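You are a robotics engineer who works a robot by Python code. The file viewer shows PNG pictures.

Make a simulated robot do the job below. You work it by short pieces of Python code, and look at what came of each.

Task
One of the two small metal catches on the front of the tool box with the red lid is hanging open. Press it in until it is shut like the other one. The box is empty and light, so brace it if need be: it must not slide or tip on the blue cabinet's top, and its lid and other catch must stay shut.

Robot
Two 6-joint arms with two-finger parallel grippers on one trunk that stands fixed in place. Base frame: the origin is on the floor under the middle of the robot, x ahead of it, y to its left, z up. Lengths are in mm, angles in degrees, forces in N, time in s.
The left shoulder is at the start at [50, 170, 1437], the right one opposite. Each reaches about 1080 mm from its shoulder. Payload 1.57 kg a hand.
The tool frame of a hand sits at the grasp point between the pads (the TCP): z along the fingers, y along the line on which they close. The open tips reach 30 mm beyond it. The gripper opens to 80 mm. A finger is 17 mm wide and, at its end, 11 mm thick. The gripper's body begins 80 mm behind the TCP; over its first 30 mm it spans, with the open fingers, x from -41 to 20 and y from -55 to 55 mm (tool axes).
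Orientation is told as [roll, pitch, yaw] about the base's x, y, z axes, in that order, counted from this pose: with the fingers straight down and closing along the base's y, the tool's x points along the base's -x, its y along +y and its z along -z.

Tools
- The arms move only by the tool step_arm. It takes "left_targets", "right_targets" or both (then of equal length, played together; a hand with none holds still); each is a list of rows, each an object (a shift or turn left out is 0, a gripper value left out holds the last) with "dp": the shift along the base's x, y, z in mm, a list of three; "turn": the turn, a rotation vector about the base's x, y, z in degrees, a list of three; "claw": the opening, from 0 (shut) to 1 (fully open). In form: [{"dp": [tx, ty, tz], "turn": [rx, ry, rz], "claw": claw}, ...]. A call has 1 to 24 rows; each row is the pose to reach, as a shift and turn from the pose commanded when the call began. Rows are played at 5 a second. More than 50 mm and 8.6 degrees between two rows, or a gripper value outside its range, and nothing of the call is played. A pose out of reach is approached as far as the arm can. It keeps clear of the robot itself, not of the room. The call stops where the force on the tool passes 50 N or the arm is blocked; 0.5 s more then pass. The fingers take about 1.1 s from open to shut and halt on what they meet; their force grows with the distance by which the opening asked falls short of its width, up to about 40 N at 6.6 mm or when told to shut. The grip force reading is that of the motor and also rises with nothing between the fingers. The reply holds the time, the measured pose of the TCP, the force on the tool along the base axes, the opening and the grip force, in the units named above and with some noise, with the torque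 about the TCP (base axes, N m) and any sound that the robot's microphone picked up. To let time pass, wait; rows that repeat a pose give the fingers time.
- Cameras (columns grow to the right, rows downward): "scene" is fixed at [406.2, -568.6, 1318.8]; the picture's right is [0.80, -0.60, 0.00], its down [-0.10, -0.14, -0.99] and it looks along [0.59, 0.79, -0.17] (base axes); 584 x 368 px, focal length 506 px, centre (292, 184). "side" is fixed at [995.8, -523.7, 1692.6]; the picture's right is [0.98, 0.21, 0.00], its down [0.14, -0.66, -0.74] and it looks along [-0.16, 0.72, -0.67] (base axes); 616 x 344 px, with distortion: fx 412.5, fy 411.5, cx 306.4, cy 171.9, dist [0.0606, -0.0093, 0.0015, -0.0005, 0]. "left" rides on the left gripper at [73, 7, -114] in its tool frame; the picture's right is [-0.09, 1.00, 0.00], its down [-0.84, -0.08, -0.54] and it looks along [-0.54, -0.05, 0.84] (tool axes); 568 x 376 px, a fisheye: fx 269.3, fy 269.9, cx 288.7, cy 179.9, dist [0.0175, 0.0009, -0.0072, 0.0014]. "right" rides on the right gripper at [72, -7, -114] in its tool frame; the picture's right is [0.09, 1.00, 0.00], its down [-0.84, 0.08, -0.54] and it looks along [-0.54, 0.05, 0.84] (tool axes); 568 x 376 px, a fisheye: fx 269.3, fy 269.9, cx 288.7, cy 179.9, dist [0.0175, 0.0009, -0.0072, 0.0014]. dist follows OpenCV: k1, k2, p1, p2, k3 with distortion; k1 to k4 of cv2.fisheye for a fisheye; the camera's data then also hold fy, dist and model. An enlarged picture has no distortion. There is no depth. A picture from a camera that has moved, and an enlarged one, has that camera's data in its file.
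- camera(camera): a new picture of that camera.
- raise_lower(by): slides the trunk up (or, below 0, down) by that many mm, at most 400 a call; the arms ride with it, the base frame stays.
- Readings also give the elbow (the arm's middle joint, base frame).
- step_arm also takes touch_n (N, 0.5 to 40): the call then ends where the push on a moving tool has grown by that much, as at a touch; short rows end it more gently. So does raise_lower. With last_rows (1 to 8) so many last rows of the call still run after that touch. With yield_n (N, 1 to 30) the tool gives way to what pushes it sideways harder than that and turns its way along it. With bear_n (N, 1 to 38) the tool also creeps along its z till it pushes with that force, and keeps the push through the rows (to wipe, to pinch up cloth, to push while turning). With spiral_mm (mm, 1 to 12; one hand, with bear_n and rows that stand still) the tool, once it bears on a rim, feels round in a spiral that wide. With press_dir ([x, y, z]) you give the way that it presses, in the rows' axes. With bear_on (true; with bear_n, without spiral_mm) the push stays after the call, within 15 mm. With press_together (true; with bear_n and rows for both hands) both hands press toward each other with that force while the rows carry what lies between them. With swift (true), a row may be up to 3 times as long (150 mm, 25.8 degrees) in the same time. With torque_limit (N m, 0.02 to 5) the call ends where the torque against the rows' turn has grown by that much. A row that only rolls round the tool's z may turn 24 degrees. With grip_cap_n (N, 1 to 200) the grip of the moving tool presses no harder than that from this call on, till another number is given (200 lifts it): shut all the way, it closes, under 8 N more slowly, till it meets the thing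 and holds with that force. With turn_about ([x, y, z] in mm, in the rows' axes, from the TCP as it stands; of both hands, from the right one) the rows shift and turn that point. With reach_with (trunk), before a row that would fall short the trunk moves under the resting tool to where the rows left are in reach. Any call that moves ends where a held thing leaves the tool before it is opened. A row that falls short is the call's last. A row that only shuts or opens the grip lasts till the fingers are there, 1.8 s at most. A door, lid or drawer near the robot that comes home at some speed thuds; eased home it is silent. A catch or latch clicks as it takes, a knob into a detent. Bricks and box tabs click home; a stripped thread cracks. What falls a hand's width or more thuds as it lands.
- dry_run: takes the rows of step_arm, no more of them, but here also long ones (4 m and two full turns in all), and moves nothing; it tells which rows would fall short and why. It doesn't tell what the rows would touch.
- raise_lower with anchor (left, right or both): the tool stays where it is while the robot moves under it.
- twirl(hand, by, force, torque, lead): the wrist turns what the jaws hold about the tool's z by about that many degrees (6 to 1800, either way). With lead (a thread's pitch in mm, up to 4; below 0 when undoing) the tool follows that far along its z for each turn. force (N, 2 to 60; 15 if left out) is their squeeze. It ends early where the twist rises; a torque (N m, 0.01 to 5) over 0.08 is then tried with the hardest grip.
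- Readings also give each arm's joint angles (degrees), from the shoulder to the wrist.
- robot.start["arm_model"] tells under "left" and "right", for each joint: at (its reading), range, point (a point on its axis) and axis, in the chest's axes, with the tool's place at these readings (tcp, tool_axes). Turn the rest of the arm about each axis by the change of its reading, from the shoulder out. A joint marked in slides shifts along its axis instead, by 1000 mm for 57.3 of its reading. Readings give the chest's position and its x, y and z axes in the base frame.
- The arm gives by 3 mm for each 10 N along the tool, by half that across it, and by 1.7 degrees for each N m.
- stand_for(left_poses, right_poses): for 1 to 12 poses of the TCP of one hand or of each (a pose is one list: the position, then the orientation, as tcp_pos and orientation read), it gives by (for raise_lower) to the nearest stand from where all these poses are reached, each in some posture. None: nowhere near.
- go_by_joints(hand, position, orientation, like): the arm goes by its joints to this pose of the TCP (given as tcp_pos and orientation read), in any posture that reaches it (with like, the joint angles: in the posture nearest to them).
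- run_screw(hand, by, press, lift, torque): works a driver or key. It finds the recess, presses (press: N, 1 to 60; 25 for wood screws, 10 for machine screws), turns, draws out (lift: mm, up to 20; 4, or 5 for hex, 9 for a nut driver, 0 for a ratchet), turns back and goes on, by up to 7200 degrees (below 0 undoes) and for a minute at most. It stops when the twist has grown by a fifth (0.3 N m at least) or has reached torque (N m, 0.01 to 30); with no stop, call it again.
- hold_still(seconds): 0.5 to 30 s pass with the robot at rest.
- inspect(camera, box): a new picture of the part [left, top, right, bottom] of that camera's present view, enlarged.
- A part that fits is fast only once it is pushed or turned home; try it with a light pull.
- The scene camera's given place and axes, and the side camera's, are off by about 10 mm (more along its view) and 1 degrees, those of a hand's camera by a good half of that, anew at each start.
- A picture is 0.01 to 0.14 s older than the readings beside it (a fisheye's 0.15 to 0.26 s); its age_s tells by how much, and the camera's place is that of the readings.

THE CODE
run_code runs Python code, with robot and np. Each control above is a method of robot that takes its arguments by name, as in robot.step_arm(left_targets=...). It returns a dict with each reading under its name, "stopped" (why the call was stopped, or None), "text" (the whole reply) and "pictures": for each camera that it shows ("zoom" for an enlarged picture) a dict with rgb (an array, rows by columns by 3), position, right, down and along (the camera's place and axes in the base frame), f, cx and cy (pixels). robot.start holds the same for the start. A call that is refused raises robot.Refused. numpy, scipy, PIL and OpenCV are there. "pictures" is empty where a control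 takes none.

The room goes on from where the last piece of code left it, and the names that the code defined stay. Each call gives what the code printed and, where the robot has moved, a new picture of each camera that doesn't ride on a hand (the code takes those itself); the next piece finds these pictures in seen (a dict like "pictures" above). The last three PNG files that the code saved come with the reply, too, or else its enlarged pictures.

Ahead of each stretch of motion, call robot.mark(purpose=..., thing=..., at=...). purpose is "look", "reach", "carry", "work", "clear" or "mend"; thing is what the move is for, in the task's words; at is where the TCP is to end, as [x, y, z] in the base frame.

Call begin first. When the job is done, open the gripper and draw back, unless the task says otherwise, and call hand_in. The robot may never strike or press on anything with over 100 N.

Request:
begin()

```text
The code runs in /workdir/runs/start0.
time: 0.0
left_tcp_pos: [583.1, 460.2, 1216.0]
left_orientation: [0.1, 0.0, -0.1]
left_ft_force: [1.2, 0.6, 0.0]
left_ft_torque: [0.01, -0.02, -0.02]
left_width: 80.1
left_grip_force: 0.0
left_joint angles: [28.5, 0.0, 5.9, 5.9, 0.0, -90.0, -28.5]
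left_elbow: [498.8, 408.3, 1437.0]
right_tcp_pos: [748.1, -172.5, 1216.6]
right_orientation: [0.0, 0.0, 0.0]
right_ft_force: [-0.1, 0.0, 0.4]
right_ft_torque: [-0.01, -0.02, 0.03]
right_width: 80.1
right_grip_force: 0.1
right_joint angles: [0.3, 0.0, 7.7, 9.4, 0.0, -90.0, -0.3]
right_elbow: [647.5, -174.1, 1435.4]
trunk travel left (down, up): [-942.0, 28.0]
chest position: [0.5, 0.7, 1436.0]
chest axes: [[1.0, 0.0, -0.0006], [0.0, 1.0, -0.0004], [0.0006, 0.0004, 1.0]]
at 0 s; pictures: scene, side
```

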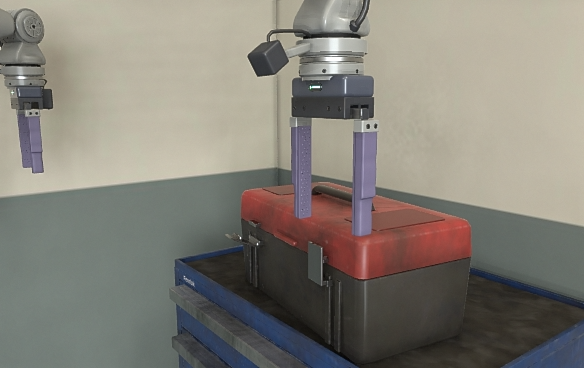

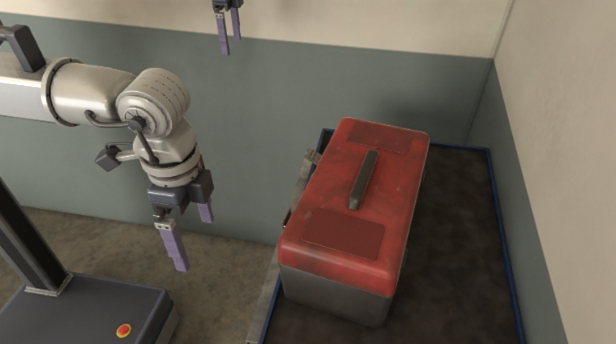

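```python
from PIL import Image
import pickle, os
print(os.getcwd())
print(robot.start.keys())
for k,v in robot.start['pictures'].items():
    print(k,{a:b for a,b in v.items() if a!='rgb'})
print(robot.start['arm_model'])
z1=robot.inspect(camera='scene',box=[215,205,335,305])
z2=robot.inspect(camera='side',box=[270,120,390,240])
L=robot.camera(camera='left');R=robot.camera(camera='right')
Image.fromarray(z1['pictures']['zoom']['rgb']).save('z1.png')
Image.fromarray(z2['pictures']['zoom']['rgb']).save('z2.png')
Image.fromarray(np.vstack([L['pictures']['left']['rgb'],R['pictures']['right']['rgb']])).save('h.png')
for p in (z1['pictures']['zoom'],z2['pictures']['zoom'],L['pictures']['left'],R['pictures']['right']):
    print({a:b for a,b in p.items() if a!='rgb'},p['rgb'].shape)
```

```text
/workdir/runs/start0
dict_keys(['stopped', 'text', 'time', 'left_tcp_pos', 'left_orientation', 'left_ft_force', 'left_ft_torque', 'left_width', 'left_grip_force', 'left_joint angles', 'left_elbow', 'right_tcp_pos', 'right_orientation', 'right_ft_force', 'right_ft_torque', 'right_width', 'right_grip_force', 'right_joint angles', 'right_elbow', 'trunk travel left (down, up)', 'chest position', 'chest axes', 'pictures', 'arm_model'])
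scene {'position': array([ 406.2, -568.6, 1318.8]), 'right': array([ 0.8012, -0.5984,  0.    ]), 'down': array([-0.103 , -0.1379, -0.9851]), 'along': array([ 0.5895,  0.7892, -0.1721]), 'f': 505.5, 'cx': 292.0, 'cy': 184.0, 'age_s': 0.041}
right {'position': array([ 676.8, -179.5, 1329.9]), 'right': array([-0.0928,  0.9957, -0.    ]), 'down': array([0.8368, 0.0779, 0.542 ]), 'along': array([ 0.5396,  0.0502, -0.8404]), 'f': 269.3, 'cx': 288.7, 'cy': 179.9, 'fy': 269.9, 'dist': array([ 0.0175,  0.0009, -0.0072,  0.0014]), 'model': 'fisheye', 'age_s': 0.215}
left {'position': array([ 512.4,  467.3, 1329.9]), 'right': array([9.230e-02, 9.957e-01, 7.000e-04]), 'down': array([ 0.8375, -0.078 ,  0.5408]), 'along': array([ 0.5386, -0.0494, -0.8411]), 'f': 269.3, 'cx': 288.7, 'cy': 179.9, 'fy': 269.9, 'dist': array([ 0.0175,  0.0009, -0.0072,  0.0014]), 'model': 'fisheye', 'age_s': 0.189}
side {'position': array([ 995.8, -523.7, 1692.6]), 'right': array([0.9775, 0.2109, 0.    ]), 'down': array([ 0.1423, -0.6596, -0.738 ]), 'along': array([-0.1557,  0.7214, -0.6747]), 'f': 412.5, 'cx': 306.4, 'cy': 171.9, 'fy': 411.5, 'dist': array([ 0.0606, -0.0093,  0.0015, -0.0005,  0.    ]), 'model': 'radial', 'age_s': 0.024}
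{'left': {'at': [28.53, 0.0, 5.94, 5.94, 0.01, -90.0, -28.53], 'range': [[-107.0, 107.0], [0.0, 0.0], [0.0, 14.0], [0.0, 14.0], [-164.0, 164.0], [-115.0, 115.0], [-172.0, 172.0]], 'point': [[49.2, 169.5, -109.2], [49.1, 169.4, 0.8], [386.2, 352.7, 1.1], [494.7, 411.7, 1.1], [494.7, 411.7, 1.1], [582.6, 459.5, 1.2], [582.6, 459.5, -63.8]], 'axis': [[-0.0006, -0.0004, 1.0], [0.0, 0.0, 0.0], [0.8785, 0.4777, 0.0007], [0.8785, 0.4777, 0.0007], [-0.8785, -0.4777, -0.0007], [0.4777, -0.8785, 0.0001], [-0.0007, -0.0003, 1.0]], 'slides': [False, False, True, True, False, False, False], 'tcp': [582.8, 459.5, -218.8], 'tool_axes': [[-1.0, 0.0, -0.0007], [0.0, 1.0, 0.0003], [0.0007, 0.0003, -1.0]]}, 'right': {'at': [0.29, 0.0, 7.68, 9.4, 0.0, -90.0, -0.29], 'range': [[-107.0, 107.0], [0.0, 0.0], [0.0, 14.0], [0.0, 14.0], [-164.0, 164.0], [-115.0, 115.0], [-172.0, 172.0]], 'point': [[49.2, -170.5, -109.4], [49.1, -170.6, 0.6], [463.1, -172.7, 0.9], [647.2, -173.6, 1.0], [647.2, -173.6, 1.0], [747.2, -174.1, 1.1], [747.2, -174.1, -63.9]], 'axis': [[0.0006, 0.0004, -1.0], [0.0, 0.0, 0.0], [1.0, -0.0051, 0.0006], [1.0, -0.0051, 0.0006], [1.0, -0.0051, 0.0006], [-0.0051, -1.0, -0.0003], [0.0006, 0.0003, -1.0]], 'slides': [False, False, True, True, False, False, False], 'tcp': [747.3, -174.1, -218.9], 'tool_axes': [[-1.0, 0.0, -0.0006], [0.0, 1.0, 0.0003], [0.0006, 0.0003, -1.0]]}}
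{'position': array([ 406.2, -568.6, 1318.8]), 'right': array([ 0.8012, -0.5984,  0.    ]), 'down': array([-0.103 , -0.1379, -0.9851]), 'along': array([ 0.5895,  0.7892, -0.1721]), 'f': 1860.4, 'cx': 354.6, 'cy': -77.3, 'age_s': 0.041} (368, 584, 3)
{'position': array([ 995.8, -523.7, 1692.6]), 'right': array([0.9775, 0.2109, 0.    ]), 'down': array([ 0.1423, -0.6596, -0.738 ]), 'along': array([-0.1557,  0.7214, -0.6747]), 'f': 1190.1, 'cx': 240.0, 'cy': 150.0, 'age_s': 0.024} (346, 616, 3)
{'position': array([ 512.4,  467.3, 1329.9]), 'right': array([9.230e-02, 9.957e-01, 7.000e-04]), 'down': array([ 0.8375, -0.078 ,  0.5408]), 'along': array([ 0.5386, -0.0494, -0.8411]), 'f': 269.3, 'cx': 288.7, 'cy': 179.9, 'fy': 269.9, 'dist': array([ 0.0175,  0.0009, -0.0072,  0.0014]), 'model': 'fisheye', 'age_s': 0.189} (376, 568, 3)
{'position': array([ 676.8, -179.5, 1329.9]), 'right': array([-0.0928,  0.9957, -0.    ]), 'down': array([0.8368, 0.0779, 0.542 ]), 'along': array([ 0.5396,  0.0502, -0.8404]), 'f': 269.3, 'cx': 288.7, 'cy': 179.9, 'fy': 269.9, 'dist': array([ 0.0175,  0.0009, -0.0072,  0.0014]), 'model': 'fisheye', 'age_s': 0.215} (376, 568, 3)
at 0 s; pictures: z1.png, z2.png, h.png
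```

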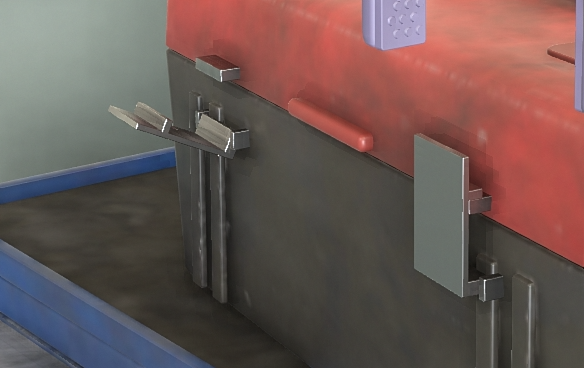

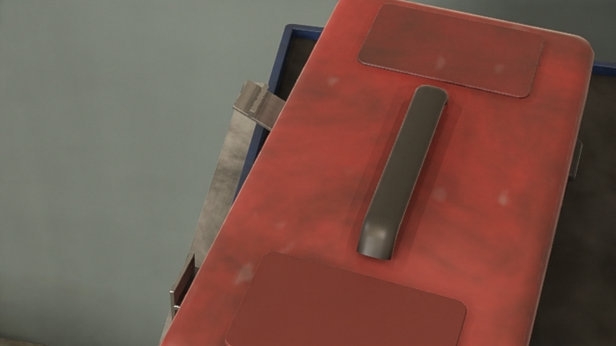

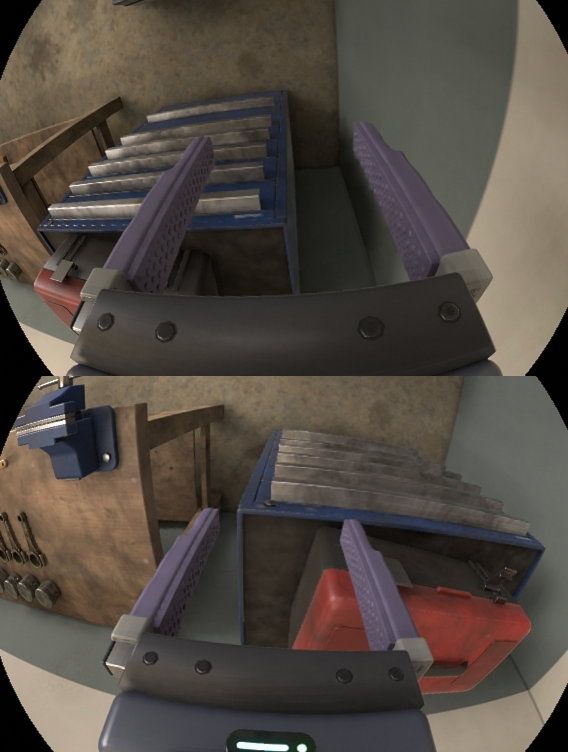

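```python
import cv2
def ray(p,u,v):
    fx=p['f'];fy=p.get('fy',fx)
    K=np.array([[fx,0,p['cx']],[0,fy,p['cy']],[0,0,1.]])
    pt=np.array([[[u,v]]],float)
    m=p.get('model')
    if m=='fisheye':
        x,y=cv2.fisheye.undistortPoints(pt,K,np.array(p['dist'],float))[0,0]
    elif m is not None:
        x,y=cv2.undistortPoints(pt,K,np.array(p['dist'],float))[0,0]
    else:
        x,y=(u-p['cx'])/fx,(v-p['cy'])/fy
    d=x*np.array(p['right'])+y*np.array(p['down'])+np.array(p['along'])
    return np.array(p['position'],float),d/np.linalg.norm(d)
def tri(*obs):
    A=np.zeros((3,3));b=np.zeros(3);rs=[]
    for p,u,v in obs:
        o,d=ray(p,u,v);M=np.eye(3)-np.outer(d,d);A+=M;b+=M@o;rs.append((o,M))
    X=np.linalg.solve(A,b)
    return X.round(1),[round(float(np.linalg.norm(M@(X-o))),1) for o,M in rs]
def proj(p,X):
    X=np.array(X,float)-np.array(p['position'])
    c=np.array([X@np.array(p['right']),X@np.array(p['down']),X@np.array(p['along'])])
    fx=p['f'];fy=p.get('fy',fx)
    K=np.array([[fx,0,p['cx']],[0,fy,p['cy']],[0,0,1.]])
    m=p.get('model')
    if m=='fisheye':
        return cv2.fisheye.projectPoints(c.reshape(1,1,3),np.zeros(3),np.zeros(3),K,np.array(p['dist'],float))[0].ravel()
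    d=np.array(p['dist'],float) if m else None
    return cv2.projectPoints(c.reshape(1,1,3),np.zeros(3),np.zeros(3),K,d)[0].ravel()
def atz(p,u,v,z):
    o,d=ray(p,u,v);return (o+d*(z-o[2])/d[2]).round(1)
def zoom(cam,box,name,s=2):
    p=robot.inspect(camera=cam,box=box)['pictures']['zoom']
    im=Image.fromarray(p['rgb']);im=im.resize((im.width*s,im.height*s),Image.LANCZOS);im.save(name)
    q=dict(p);q['f']=p['f']*s;q['cx']=p['cx']*s+(s-1)/2;q['cy']=p['cy']*s+(s-1)/2
    if 'fy' in q:q['fy']*=s
    q['rgb']=np.array(im)
    return q
sA=zoom('scene',[205,210,302,271],'a.png')
dA=zoom('side',[265,135,368,193],'b.png')
rA=zoom('right',[440,170,545,240],'c.png')
```

```text
at 0 s; pictures: a.png, b.png, c.png
```

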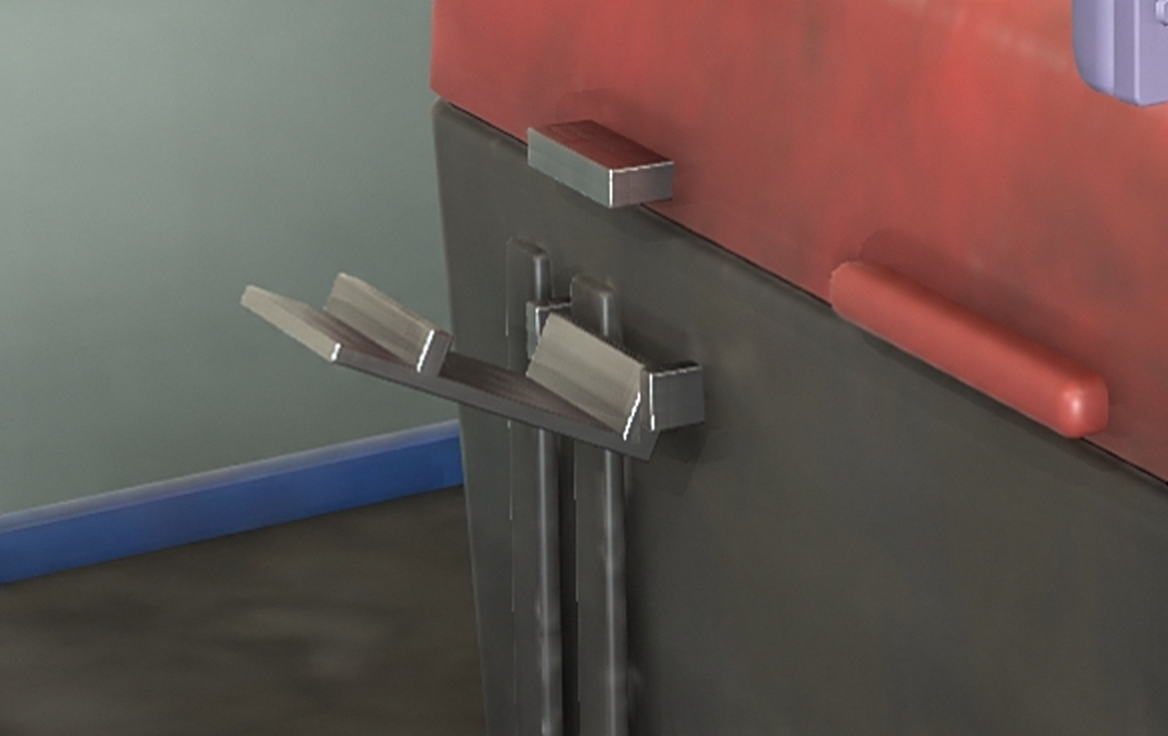

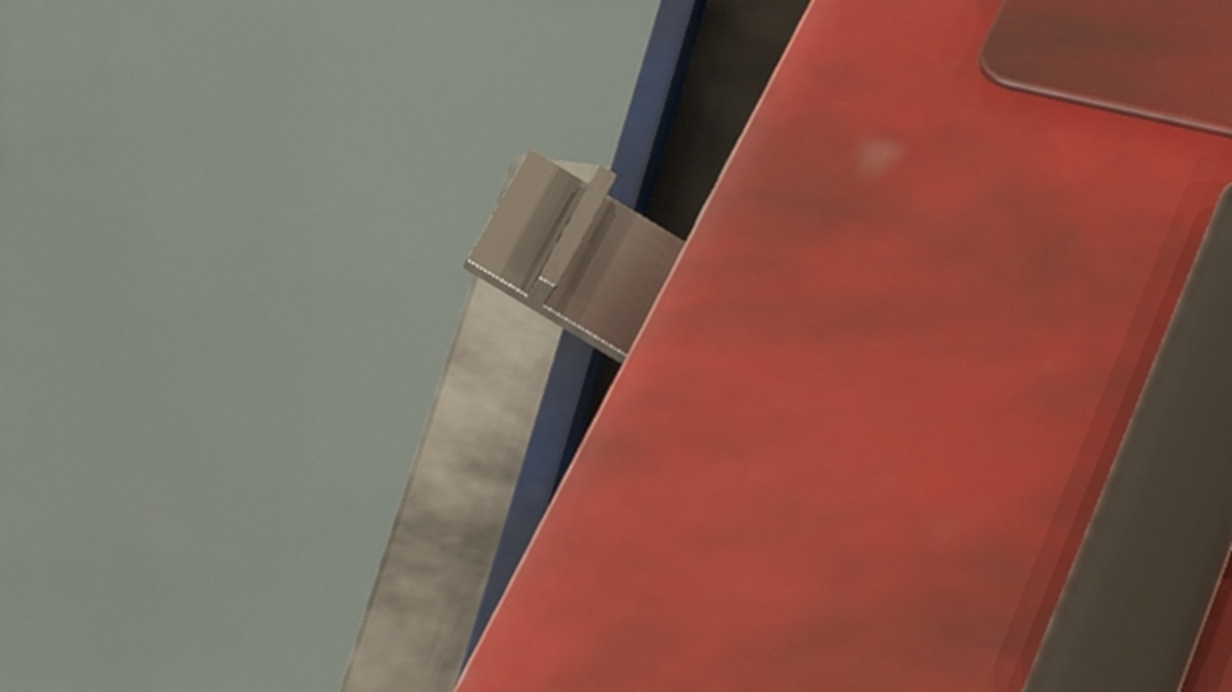

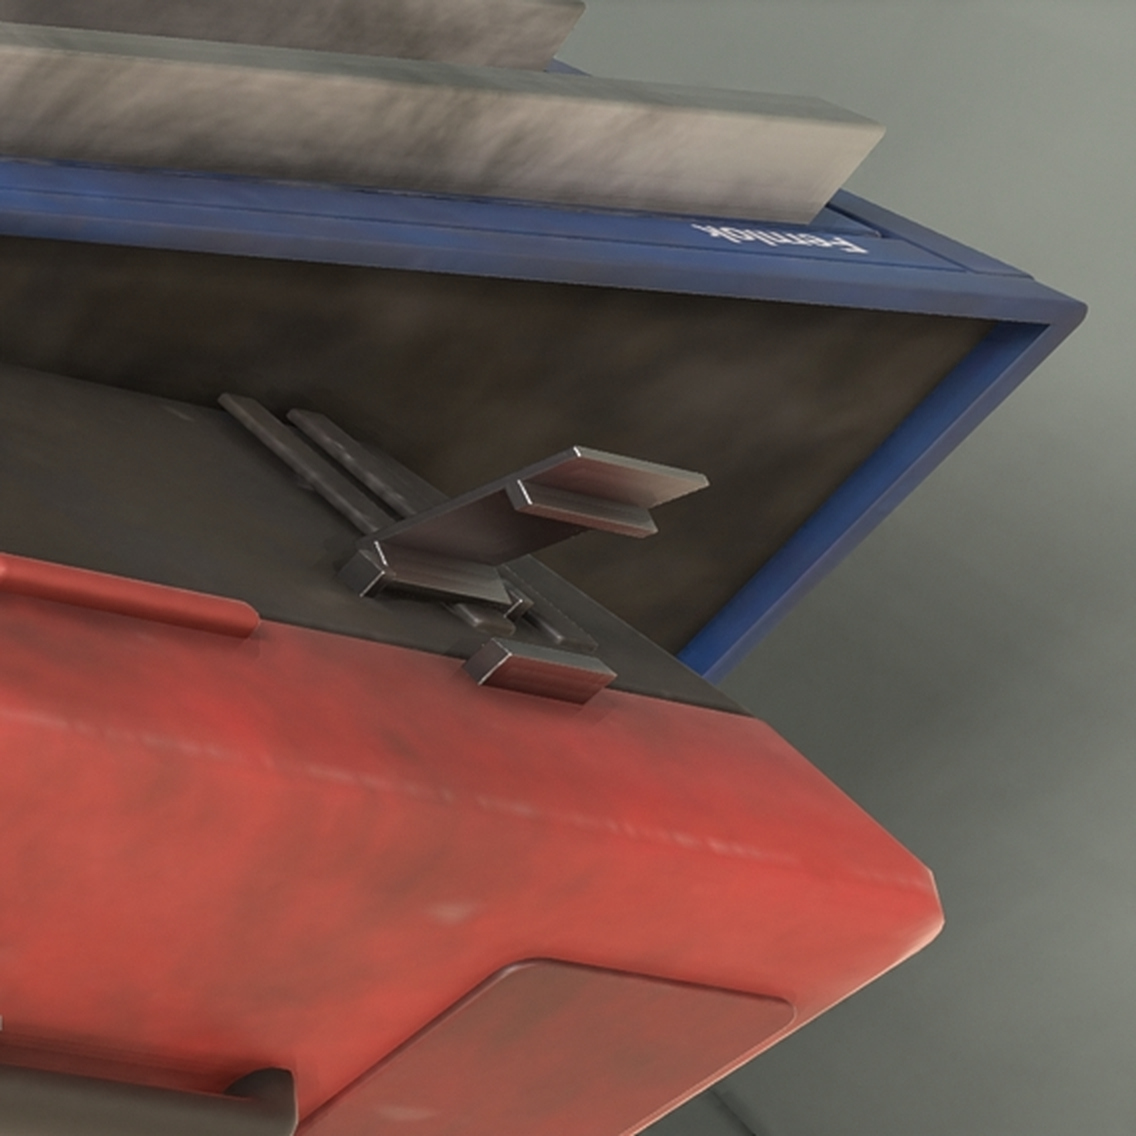

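```python
print('tip near top',tri((sA,338,343),(dA,468,260),(rA,579,448)))
print('tip far top',tri((sA,248,286),(dA,530,151),(rA,706,477)))
print('lip near top',tri((sA,436,330),(dA,541,277),(rA,529,507)))
print('keeper near top front',tri((sA,611,170),(rA,482,685)))
print('keeper far top front',tri((sA,528,129),(rA,616,675)))
print('hinge near top front',tri((sA,651,372),(rA,362,596)))
sB=zoom('scene',[230,160,490,368],'a.png')
dB=zoom('side',[250,105,470,335],'b.png')
rB=zoom('right',[280,130,545,330],'c.png')
```

```text
tip near top (array([ 837.5,  180. , 1070.4]), [1.9, 7.6, 9.4])
tip far top (array([ 842.7,  215.5, 1070.1]), [2.1, 7.8, 9.8])
lip near top (array([ 852.9,  177.4, 1071.1]), [1.6, 7.6, 8.9])
keeper near top front (array([ 875.1,  153.2, 1097.6]), [7.1, 7.1])
keeper far top front (array([ 871.3,  176.7, 1099.2]), [3.5, 3.5])
hinge near top front (array([ 876.3,  147.3, 1068.4]), [6.0, 6.0])
at 0 s; pictures: a.png, b.png, c.png
```

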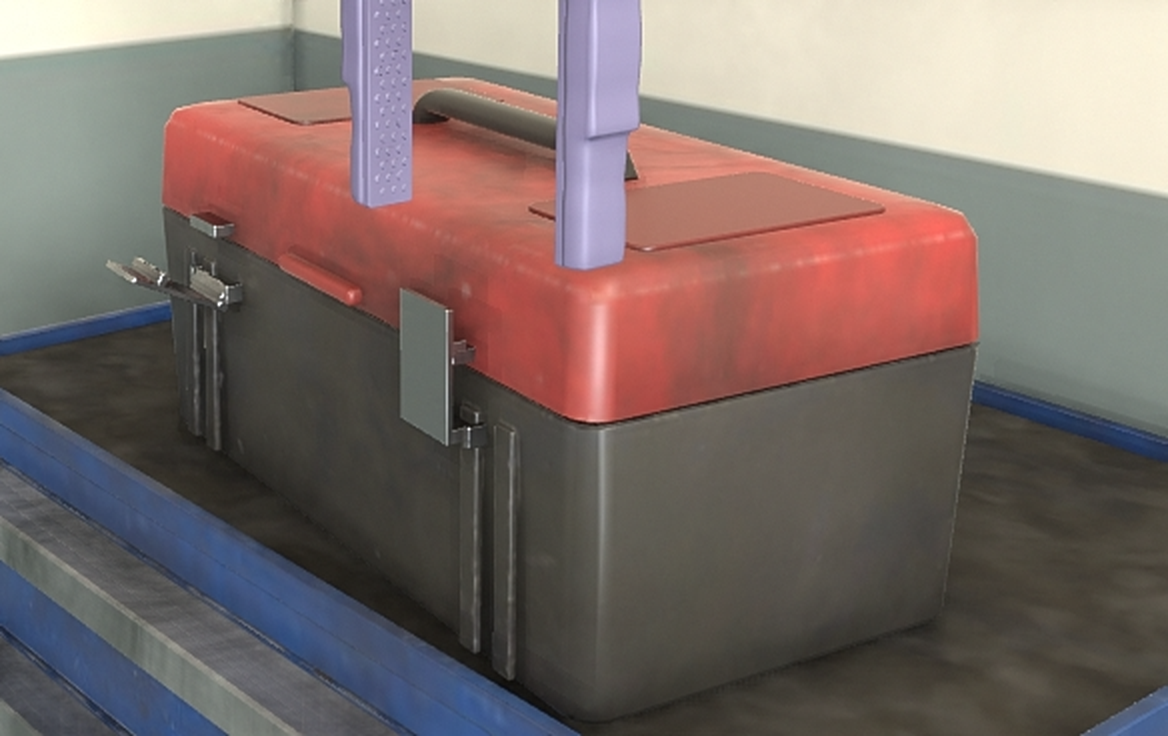

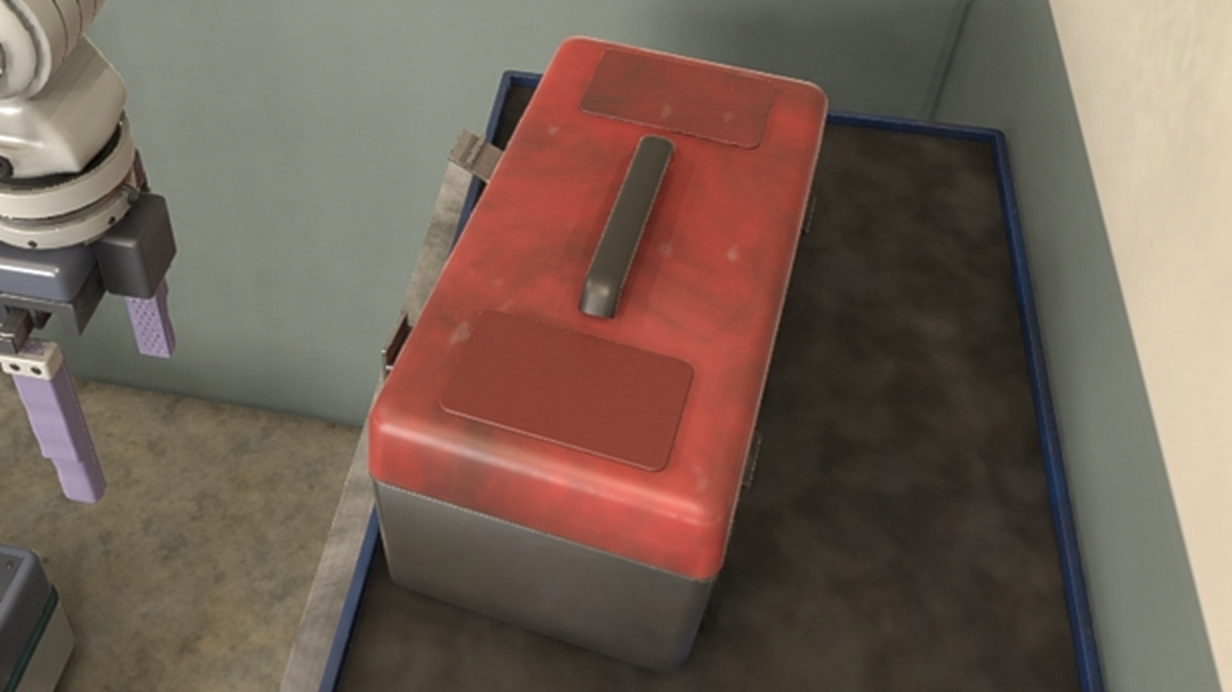

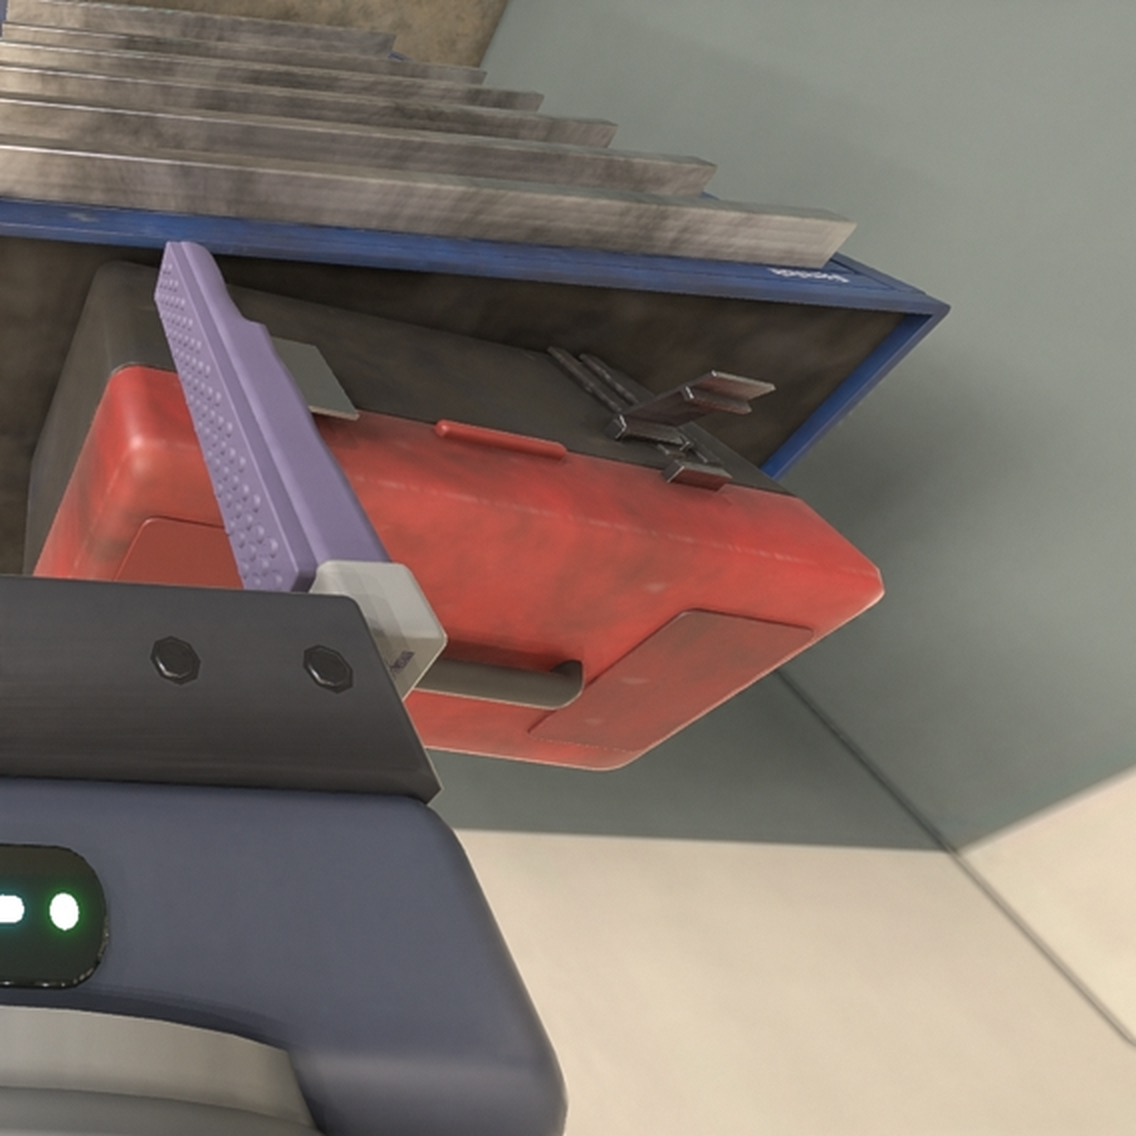

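```python
lA=zoom('left',[25,200,230,320],'a.png')
sC=zoom('scene',[0,100,110,180],'b.png')
dC=zoom('side',[170,0,290,70],'c.png')
```

```text
at 0 s; pictures: a.png, b.png, c.png
```

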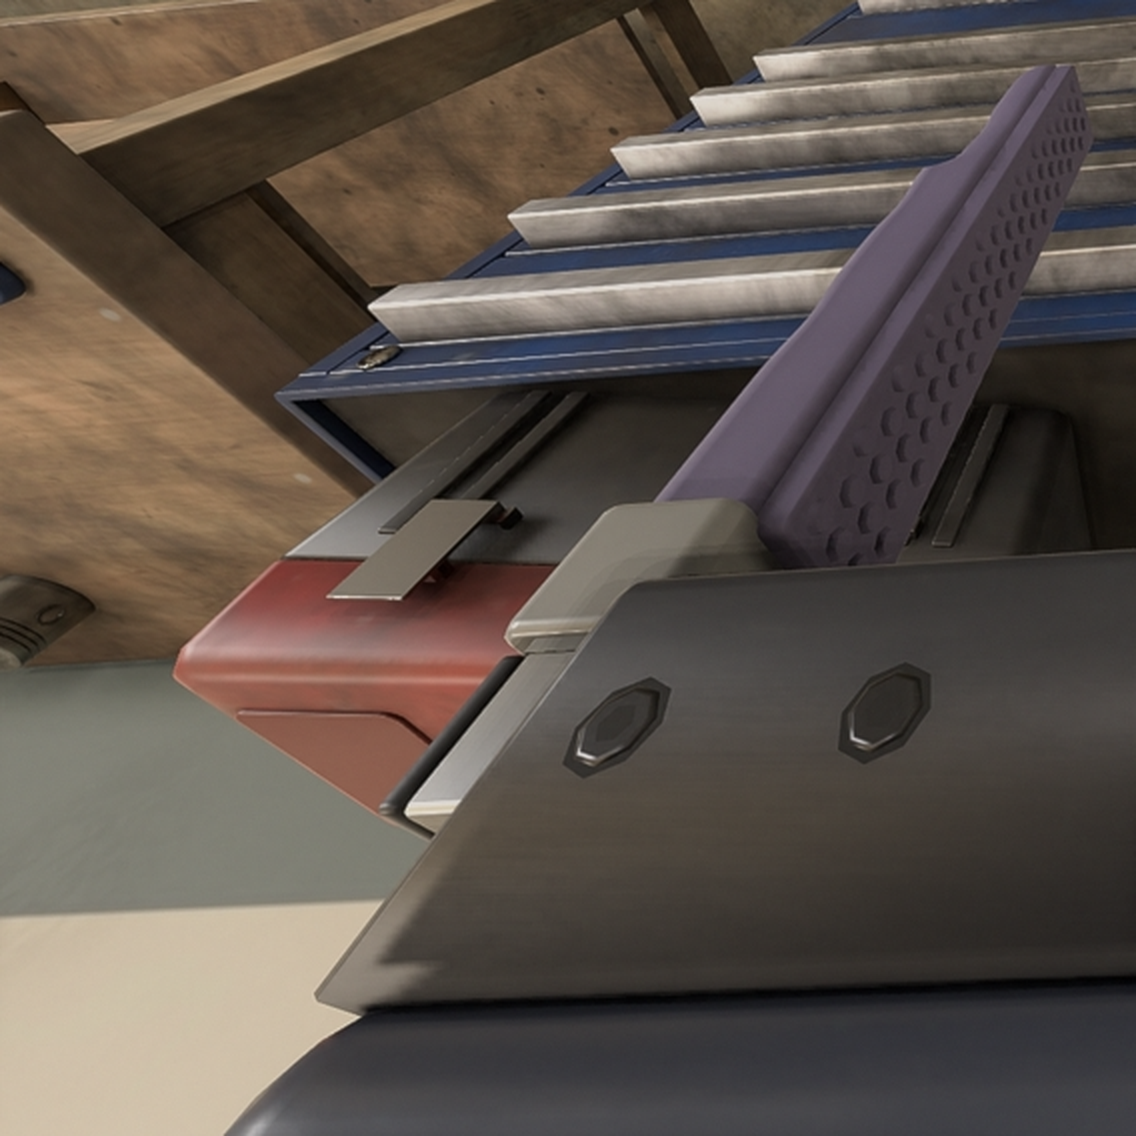

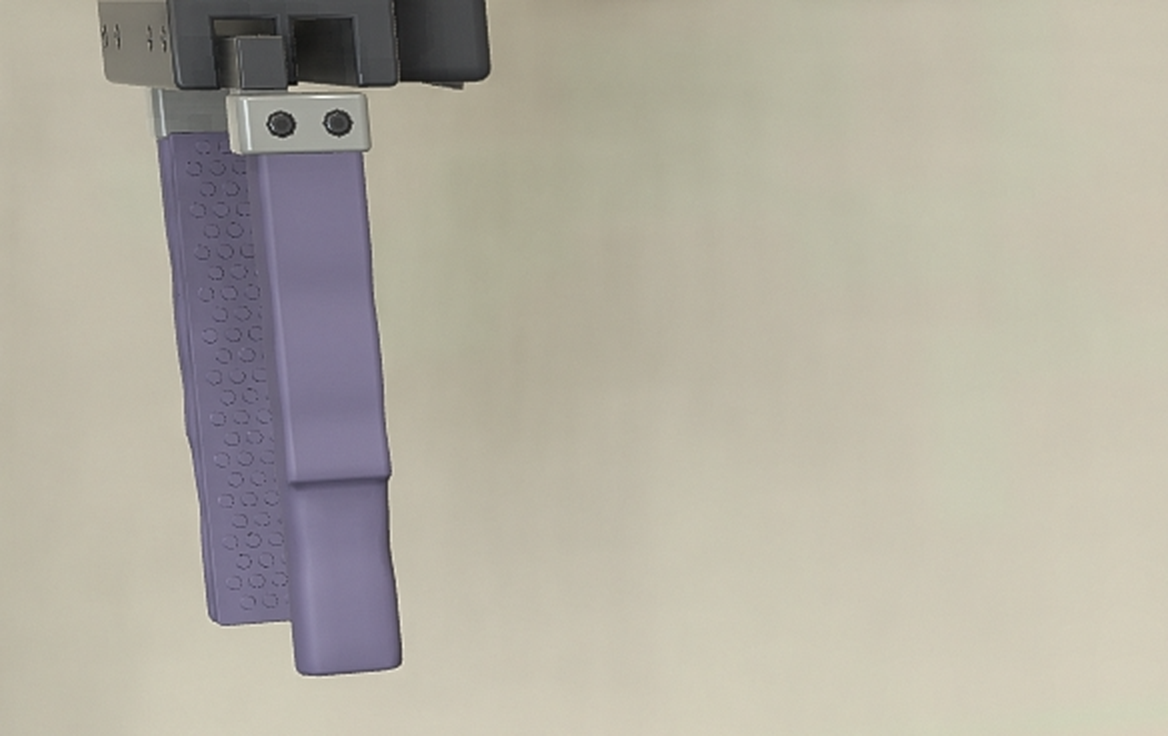

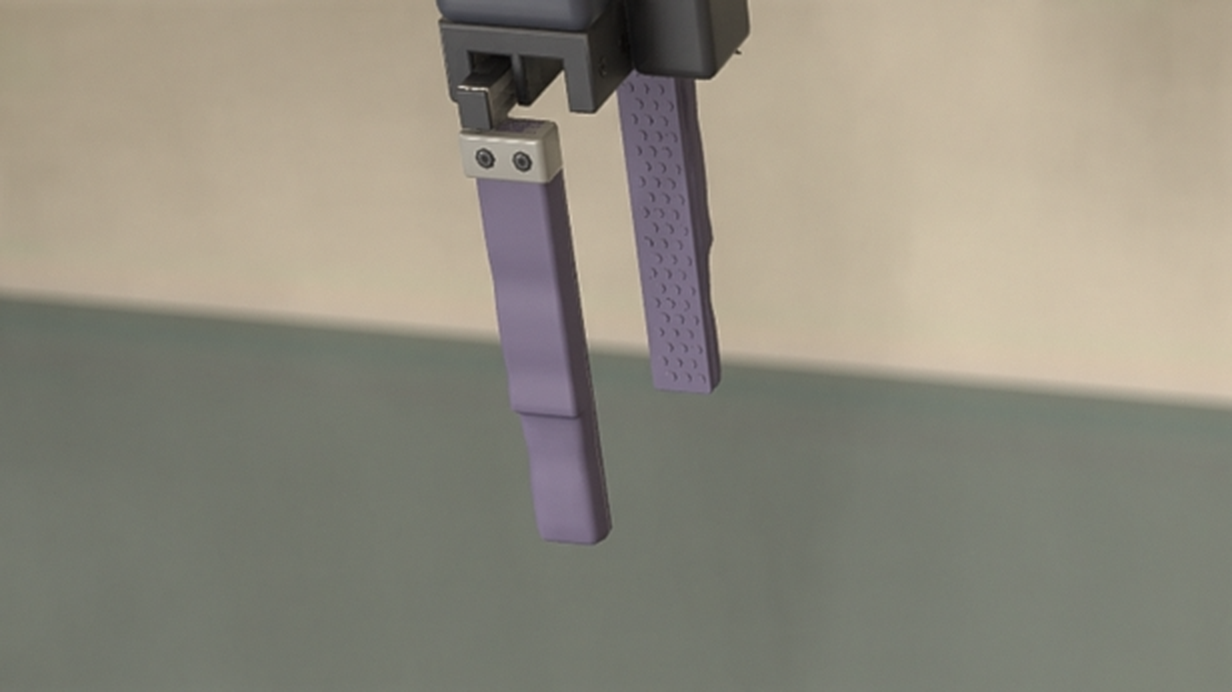

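```python
sD=zoom('scene',[275,190,395,295],'a.png')
dD=zoom('side',[150,185,310,285],'b.png')
lB=zoom('left',[170,110,390,235],'c.png')
```

```text
at 0 s; pictures: a.png, b.png, c.png
```

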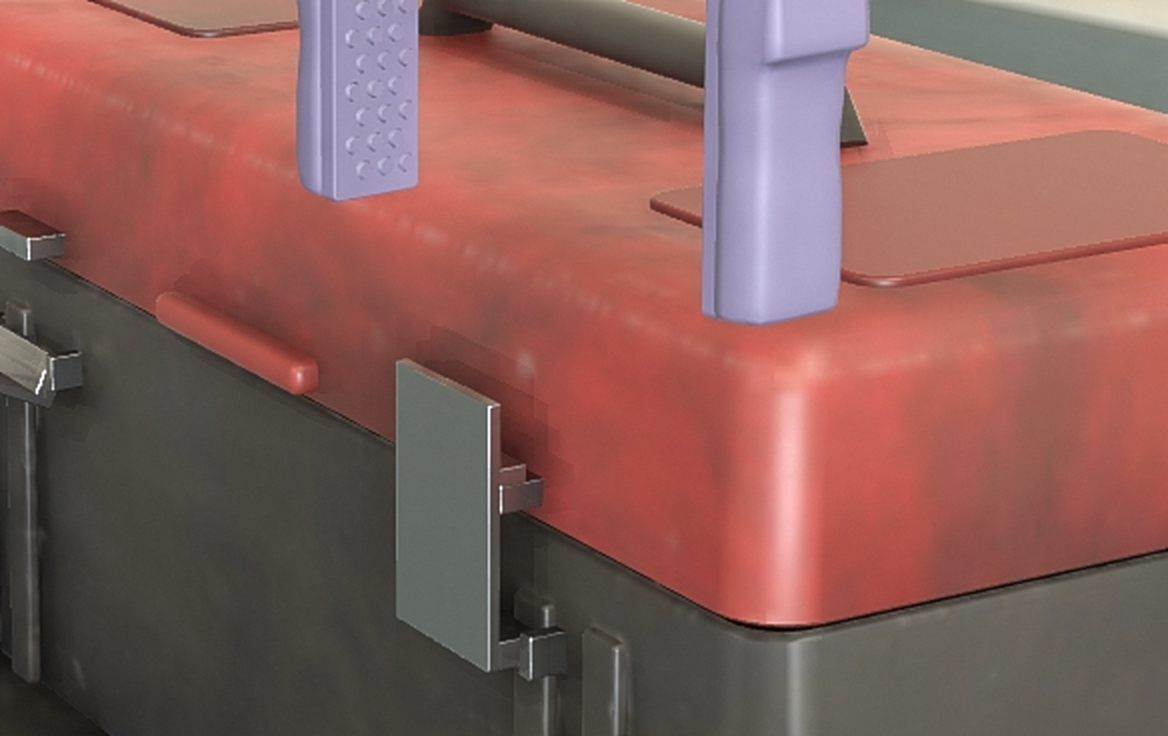

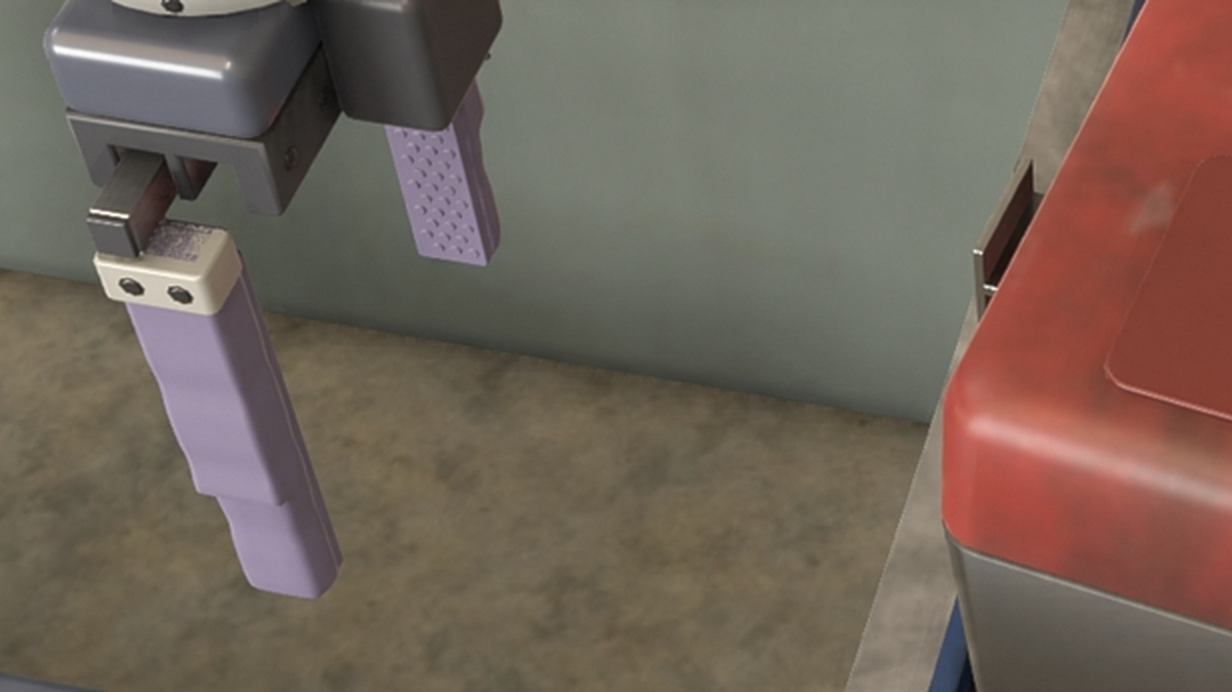

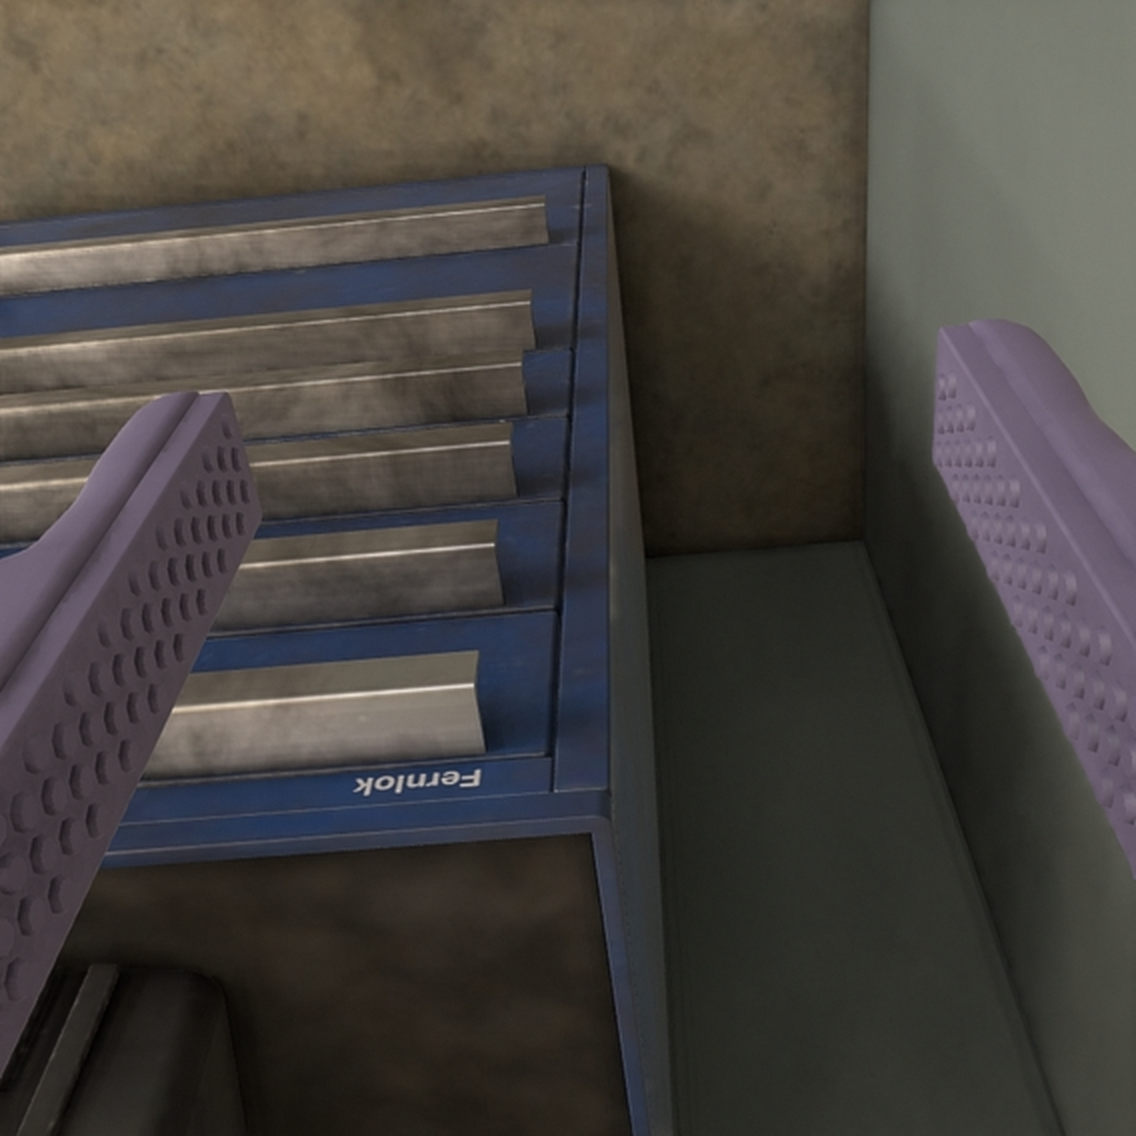

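```python
from scipy.optimize import least_squares
from scipy.spatial.transform import Rotation as Ro
R0=np.array([[-1,0,0],[0,1,0],[0,0,-1.]])  # columns: tool axes in base at zero orientation
def Rtool(o): return Ro.from_euler('xyz',o,degrees=True).as_matrix()@R0
st=robot.start
def tp(hand,p,r=None):
    r=r or st
    return np.array(r[hand+'_tcp_pos'])+Rtool(r[hand+'_orientation'])@np.array(p,float)
camof={}
for n,c in dict(sA='scene',sB='scene',sC='scene',sD='scene',dA='side',dB='side',dC='side',dD='side',rA='right',rB='right',lA='left',lB='left').items():
    globals()[n]['cam']=c
w=8.2
known=[(tp('right',[w,40,30]),[(sD,335,199),(dD,419,256),(rB,168,242)]),
(tp('right',[-w,40,30]),[(sD,417,186),(dD,486,265),(rB,155,297)]),
(tp('right',[w,-40,30]),[(sD,703,314)]),
(tp('right',[-w,-40,30]),[(dD,342,564)]),
(tp('left',[w,40,30]),[(sC,219,625),(dC,654,389),(lB,940,328)]),
(tp('left',[-w,40,30]),[(dC,711,393),(lB,933,460)]),
(tp('left',[w,-40,30]),[(lB,229,393),(lA,1074,66)]),
(tp('left',[-w,-40,30]),[(lB,262,517),(dC,612,527)])]
pts={'tipN':[(sA,338,343),(dA,468,260),(rA,579,448)],
'tipF':[(sA,248,286),(dA,530,151),(rA,706,477)],
'lipN':[(sA,436,330),(dA,541,277),(rA,529,507)],
'keepN':[(sA,611,170),(rA,482,685)],
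'keepF':[(sA,528,129),(rA,616,675)],
'keepNb':[(sA,673,161),(rA,463,667)],
'hingeN':[(sA,651,372),(rA,362,596)],
'cTF':[(sD,397,362),(dD,1030,160),(lA,401,600),(rB,356,418)],
'cTN':[(sD,490,406),(dD,975,251),(lA,328,597)],
'cBN':[(sD,488,671),(lA,432,500)],
'cBF':[(sD,397,616),(lA,497,502),(rB,316,346)],
'hdlF':[(rA,885,129),(lB,475,684)],
'hdlFb':[(rA,812,222),(lB,485,752)],
'cabin':[(rA,1048,324),(lB,592,833),(dB,511,78)],
'padFF':[(rA,793,1005),(dB,608,50)],
'padFN':[(rA,527,960),(dB,583,108),(sB,305,124)],
'padNF':[(dB,490,312),(sB,531,208),(lA,392,714)],
'padNN':[(dB,443,405),(sB,645,248),(lA,238,712),(rB,150,519)],
}
wt={'padFF':.3,'padFN':.3,'padNF':.3,'padNN':.3,'cabin':.4}
cams=['scene','side','left','right']
def adj(p,x):
    i=cams.index(p['cam']);d=x[6*i:6*i+6]
    q=dict(p)
    if p['cam'] in('left','right'):
        Rt=p.get('Rt',R0); dt=Rt@d[:3]; Rr=Ro.from_rotvec(Rt@np.radians(d[3:])).as_matrix()
    else:
        dt=d[:3]; Rr=Ro.from_rotvec(np.radians(d[3:])).as_matrix()
    q['position']=np.array(p['position'])+dt
    for k in('right','down','along'): q[k]=Rr@np.array(p[k])
    return q
def rr(p,u,v,X,x):
    o,d=ray(adj(p,x),u,v);e=X-o
    return e-d*(e@d)
def solve():
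    names=list(pts)
    x0=np.concatenate([np.zeros(24)]+[tri(*pts[n])[0] for n in names])
    def f(x):
        r=[]
        for i,c in enumerate(cams):
            s=(8,0.8) if i<2 else (4,0.5)
            r+=list(x[6*i:6*i+3]/s[0])+list(x[6*i+3:6*i+6]/s[1])
        for X,ob in known:
            for p,u,v in ob: r+=list(rr(p,u,v,X,x)/0.8)
        for j,n in enumerate(names):
            X=x[24+3*j:27+3*j]
            for p,u,v in pts[n]: r+=list(rr(p,u,v,X,x)/0.6*wt.get(n,1))
        return np.array(r)
    s=least_squares(f,x0,loss='soft_l1');x=s.x
    C=np.linalg.inv(s.jac.T@s.jac);sd=np.sqrt(np.diag(C))
    print('cost',s.cost);print(x[:24].reshape(4,6).round(2))
    P={}
    for j,n in enumerate(names):
        X=x[24+3*j:27+3*j];P[n]=X
        print(n,X.round(1),sd[24+3*j:27+3*j].round(1),[round(float(np.linalg.norm(rr(p,u,v,X,x))),1) for p,u,v in pts[n]])
    print([[round(float(np.linalg.norm(rr(p,u,v,X,x))),1) for p,u,v in ob] for X,ob in known])
    return x[:24],P
cx,P=solve()
for kw in (dict(left_targets=[{'dp':[0,0,-140]}],right_targets=[{'dp':[0,0,-140]}]),dict(left_targets=[{'dp':[0,0,-20]}]),dict(left_targets=[{'dp':[0,0,-20]}],right_targets=[{'dp':[0,0,-20]}])):
    print(robot.dry_run(**kw)['text']);print('--')
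```

```text
cost 47.78452036829928
[[ 7.610e+00  1.512e+01  4.700e-01  7.000e-02  3.700e-01 -1.600e-01]
 [-4.400e+00  8.260e+00 -1.325e+01 -6.000e-02  5.700e-01 -4.900e-01]
 [-8.540e+00  2.110e+00  7.670e+00 -1.400e-01  1.000e-02  1.400e-01]
 [ 5.480e+00  4.030e+00 -1.000e+01 -1.900e-01 -4.300e-01 -1.000e-01]]
tipN [ 835.7  180.2 1075.4] [1.3 2.1 1.7] [0.5, 0.3, 1.0]
tipF [ 840.7  214.8 1075.3] [1.3 2.3 1.7] [0.5, 0.2, 0.9]
lipN [ 850.8  177.5 1076. ] [1.3 2.1 1.8] [0.6, 0.3, 0.5]
keepN [ 888.8  182.  1092.3] [4.6 4.6 2.4] [3.9, 4.2]
keepF [ 885.   206.5 1094.1] [2.4 4.1 2.5] [0.2, 0.2]
keepNb [ 882.1  162.7 1098.5] [2.3 3.5 2.3] [0.3, 0.3]
hingeN [ 888.1  172.4 1063.7] [3.6 4.  2.5] [3.1, 3.3]
cTF [ 850.1  -10.8 1112.1] [1.2 1.2 1.3] [0.8, 0.3, 0.2, 0.3]
cTN [ 844.3  -45.1 1112.2] [1.2 1.2 1.3] [0.3, 0.5, 0.3]
cBN [ 844.1  -45.5 1057.9] [1.4 1.4 1.5] [0.1, 0.1]
cBF [ 848.7  -10.2 1058.1] [1.4 1.3 1.4] [0.6, 0.2, 0.7]
hdlF [801.4 389.6 929.4] [2.  1.3 2.1] [0.1, 0.1]
hdlFb [832.8 388.7 931.1] [2.1 1.4 2.1] [0.0, 0.0]
cabin [842.6 429.7 969.9] [2.  1.9 2.4] [0.9, 0.8, 2.0]
padFF [ 942.4  249.2 1139.3] [2.4 4.9 3.4] [0.0, 0.0]
padFN [ 933.3  175.4 1140.1] [2.4 4.  2.7] [1.8, 0.2, 1.7]
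padNF [ 904.1  -27.2 1140.4] [2.  2.2 2. ] [1.1, 0.2, 1.3]
padNN [ 892.4 -100.  1140.8] [1.9 1.8 1.9] [0.8, 1.7, 0.6, 1.2]
[[0.7, 0.2, 0.6], [0.7, 0.4, 0.1], [0.8], [0.9], [0.1, 0.1, 0.2], [0.2, 0.2], [0.1, 0.2], [0.3, 0.2]]
left hand would fall short: row 1 (row 1: the arm can't take that pose from this posture; short by 140.0 mm and 0.0 degrees; no clear posture reaches the last pose from here; with reach_with the robot looks for a place from which the rows are in reach)
right hand would fall short: row 1 (row 1: the arm can't take that pose from this posture; short by 140.0 mm and 0.0 degrees; no clear posture reaches the last pose from here; with reach_with the robot looks for a place from which the rows are in reach)
--
left hand would fall short: row 1 (row 1: the arm can't take that pose from this posture; short by 20.0 mm and 0.0 degrees; no clear posture reaches the last pose from here; with reach_with the robot looks for a place from which the rows are in reach)
--
left hand would fall short: row 1 (row 1: the arm can't take that pose from this posture; short by 20.0 mm and 0.0 degrees; no clear posture reaches the last pose from here; with reach_with the robot looks for a place from which the rows are in reach)
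right hand would fall short: row 1 (row 1: the arm can't take that pose from this posture; short by 20.0 mm and 0.0 degrees; no clear posture reaches the last pose from here; with reach_with the robot looks for a place from which the rows are in reach)
--
at 0 s; pictures: scene, side
```

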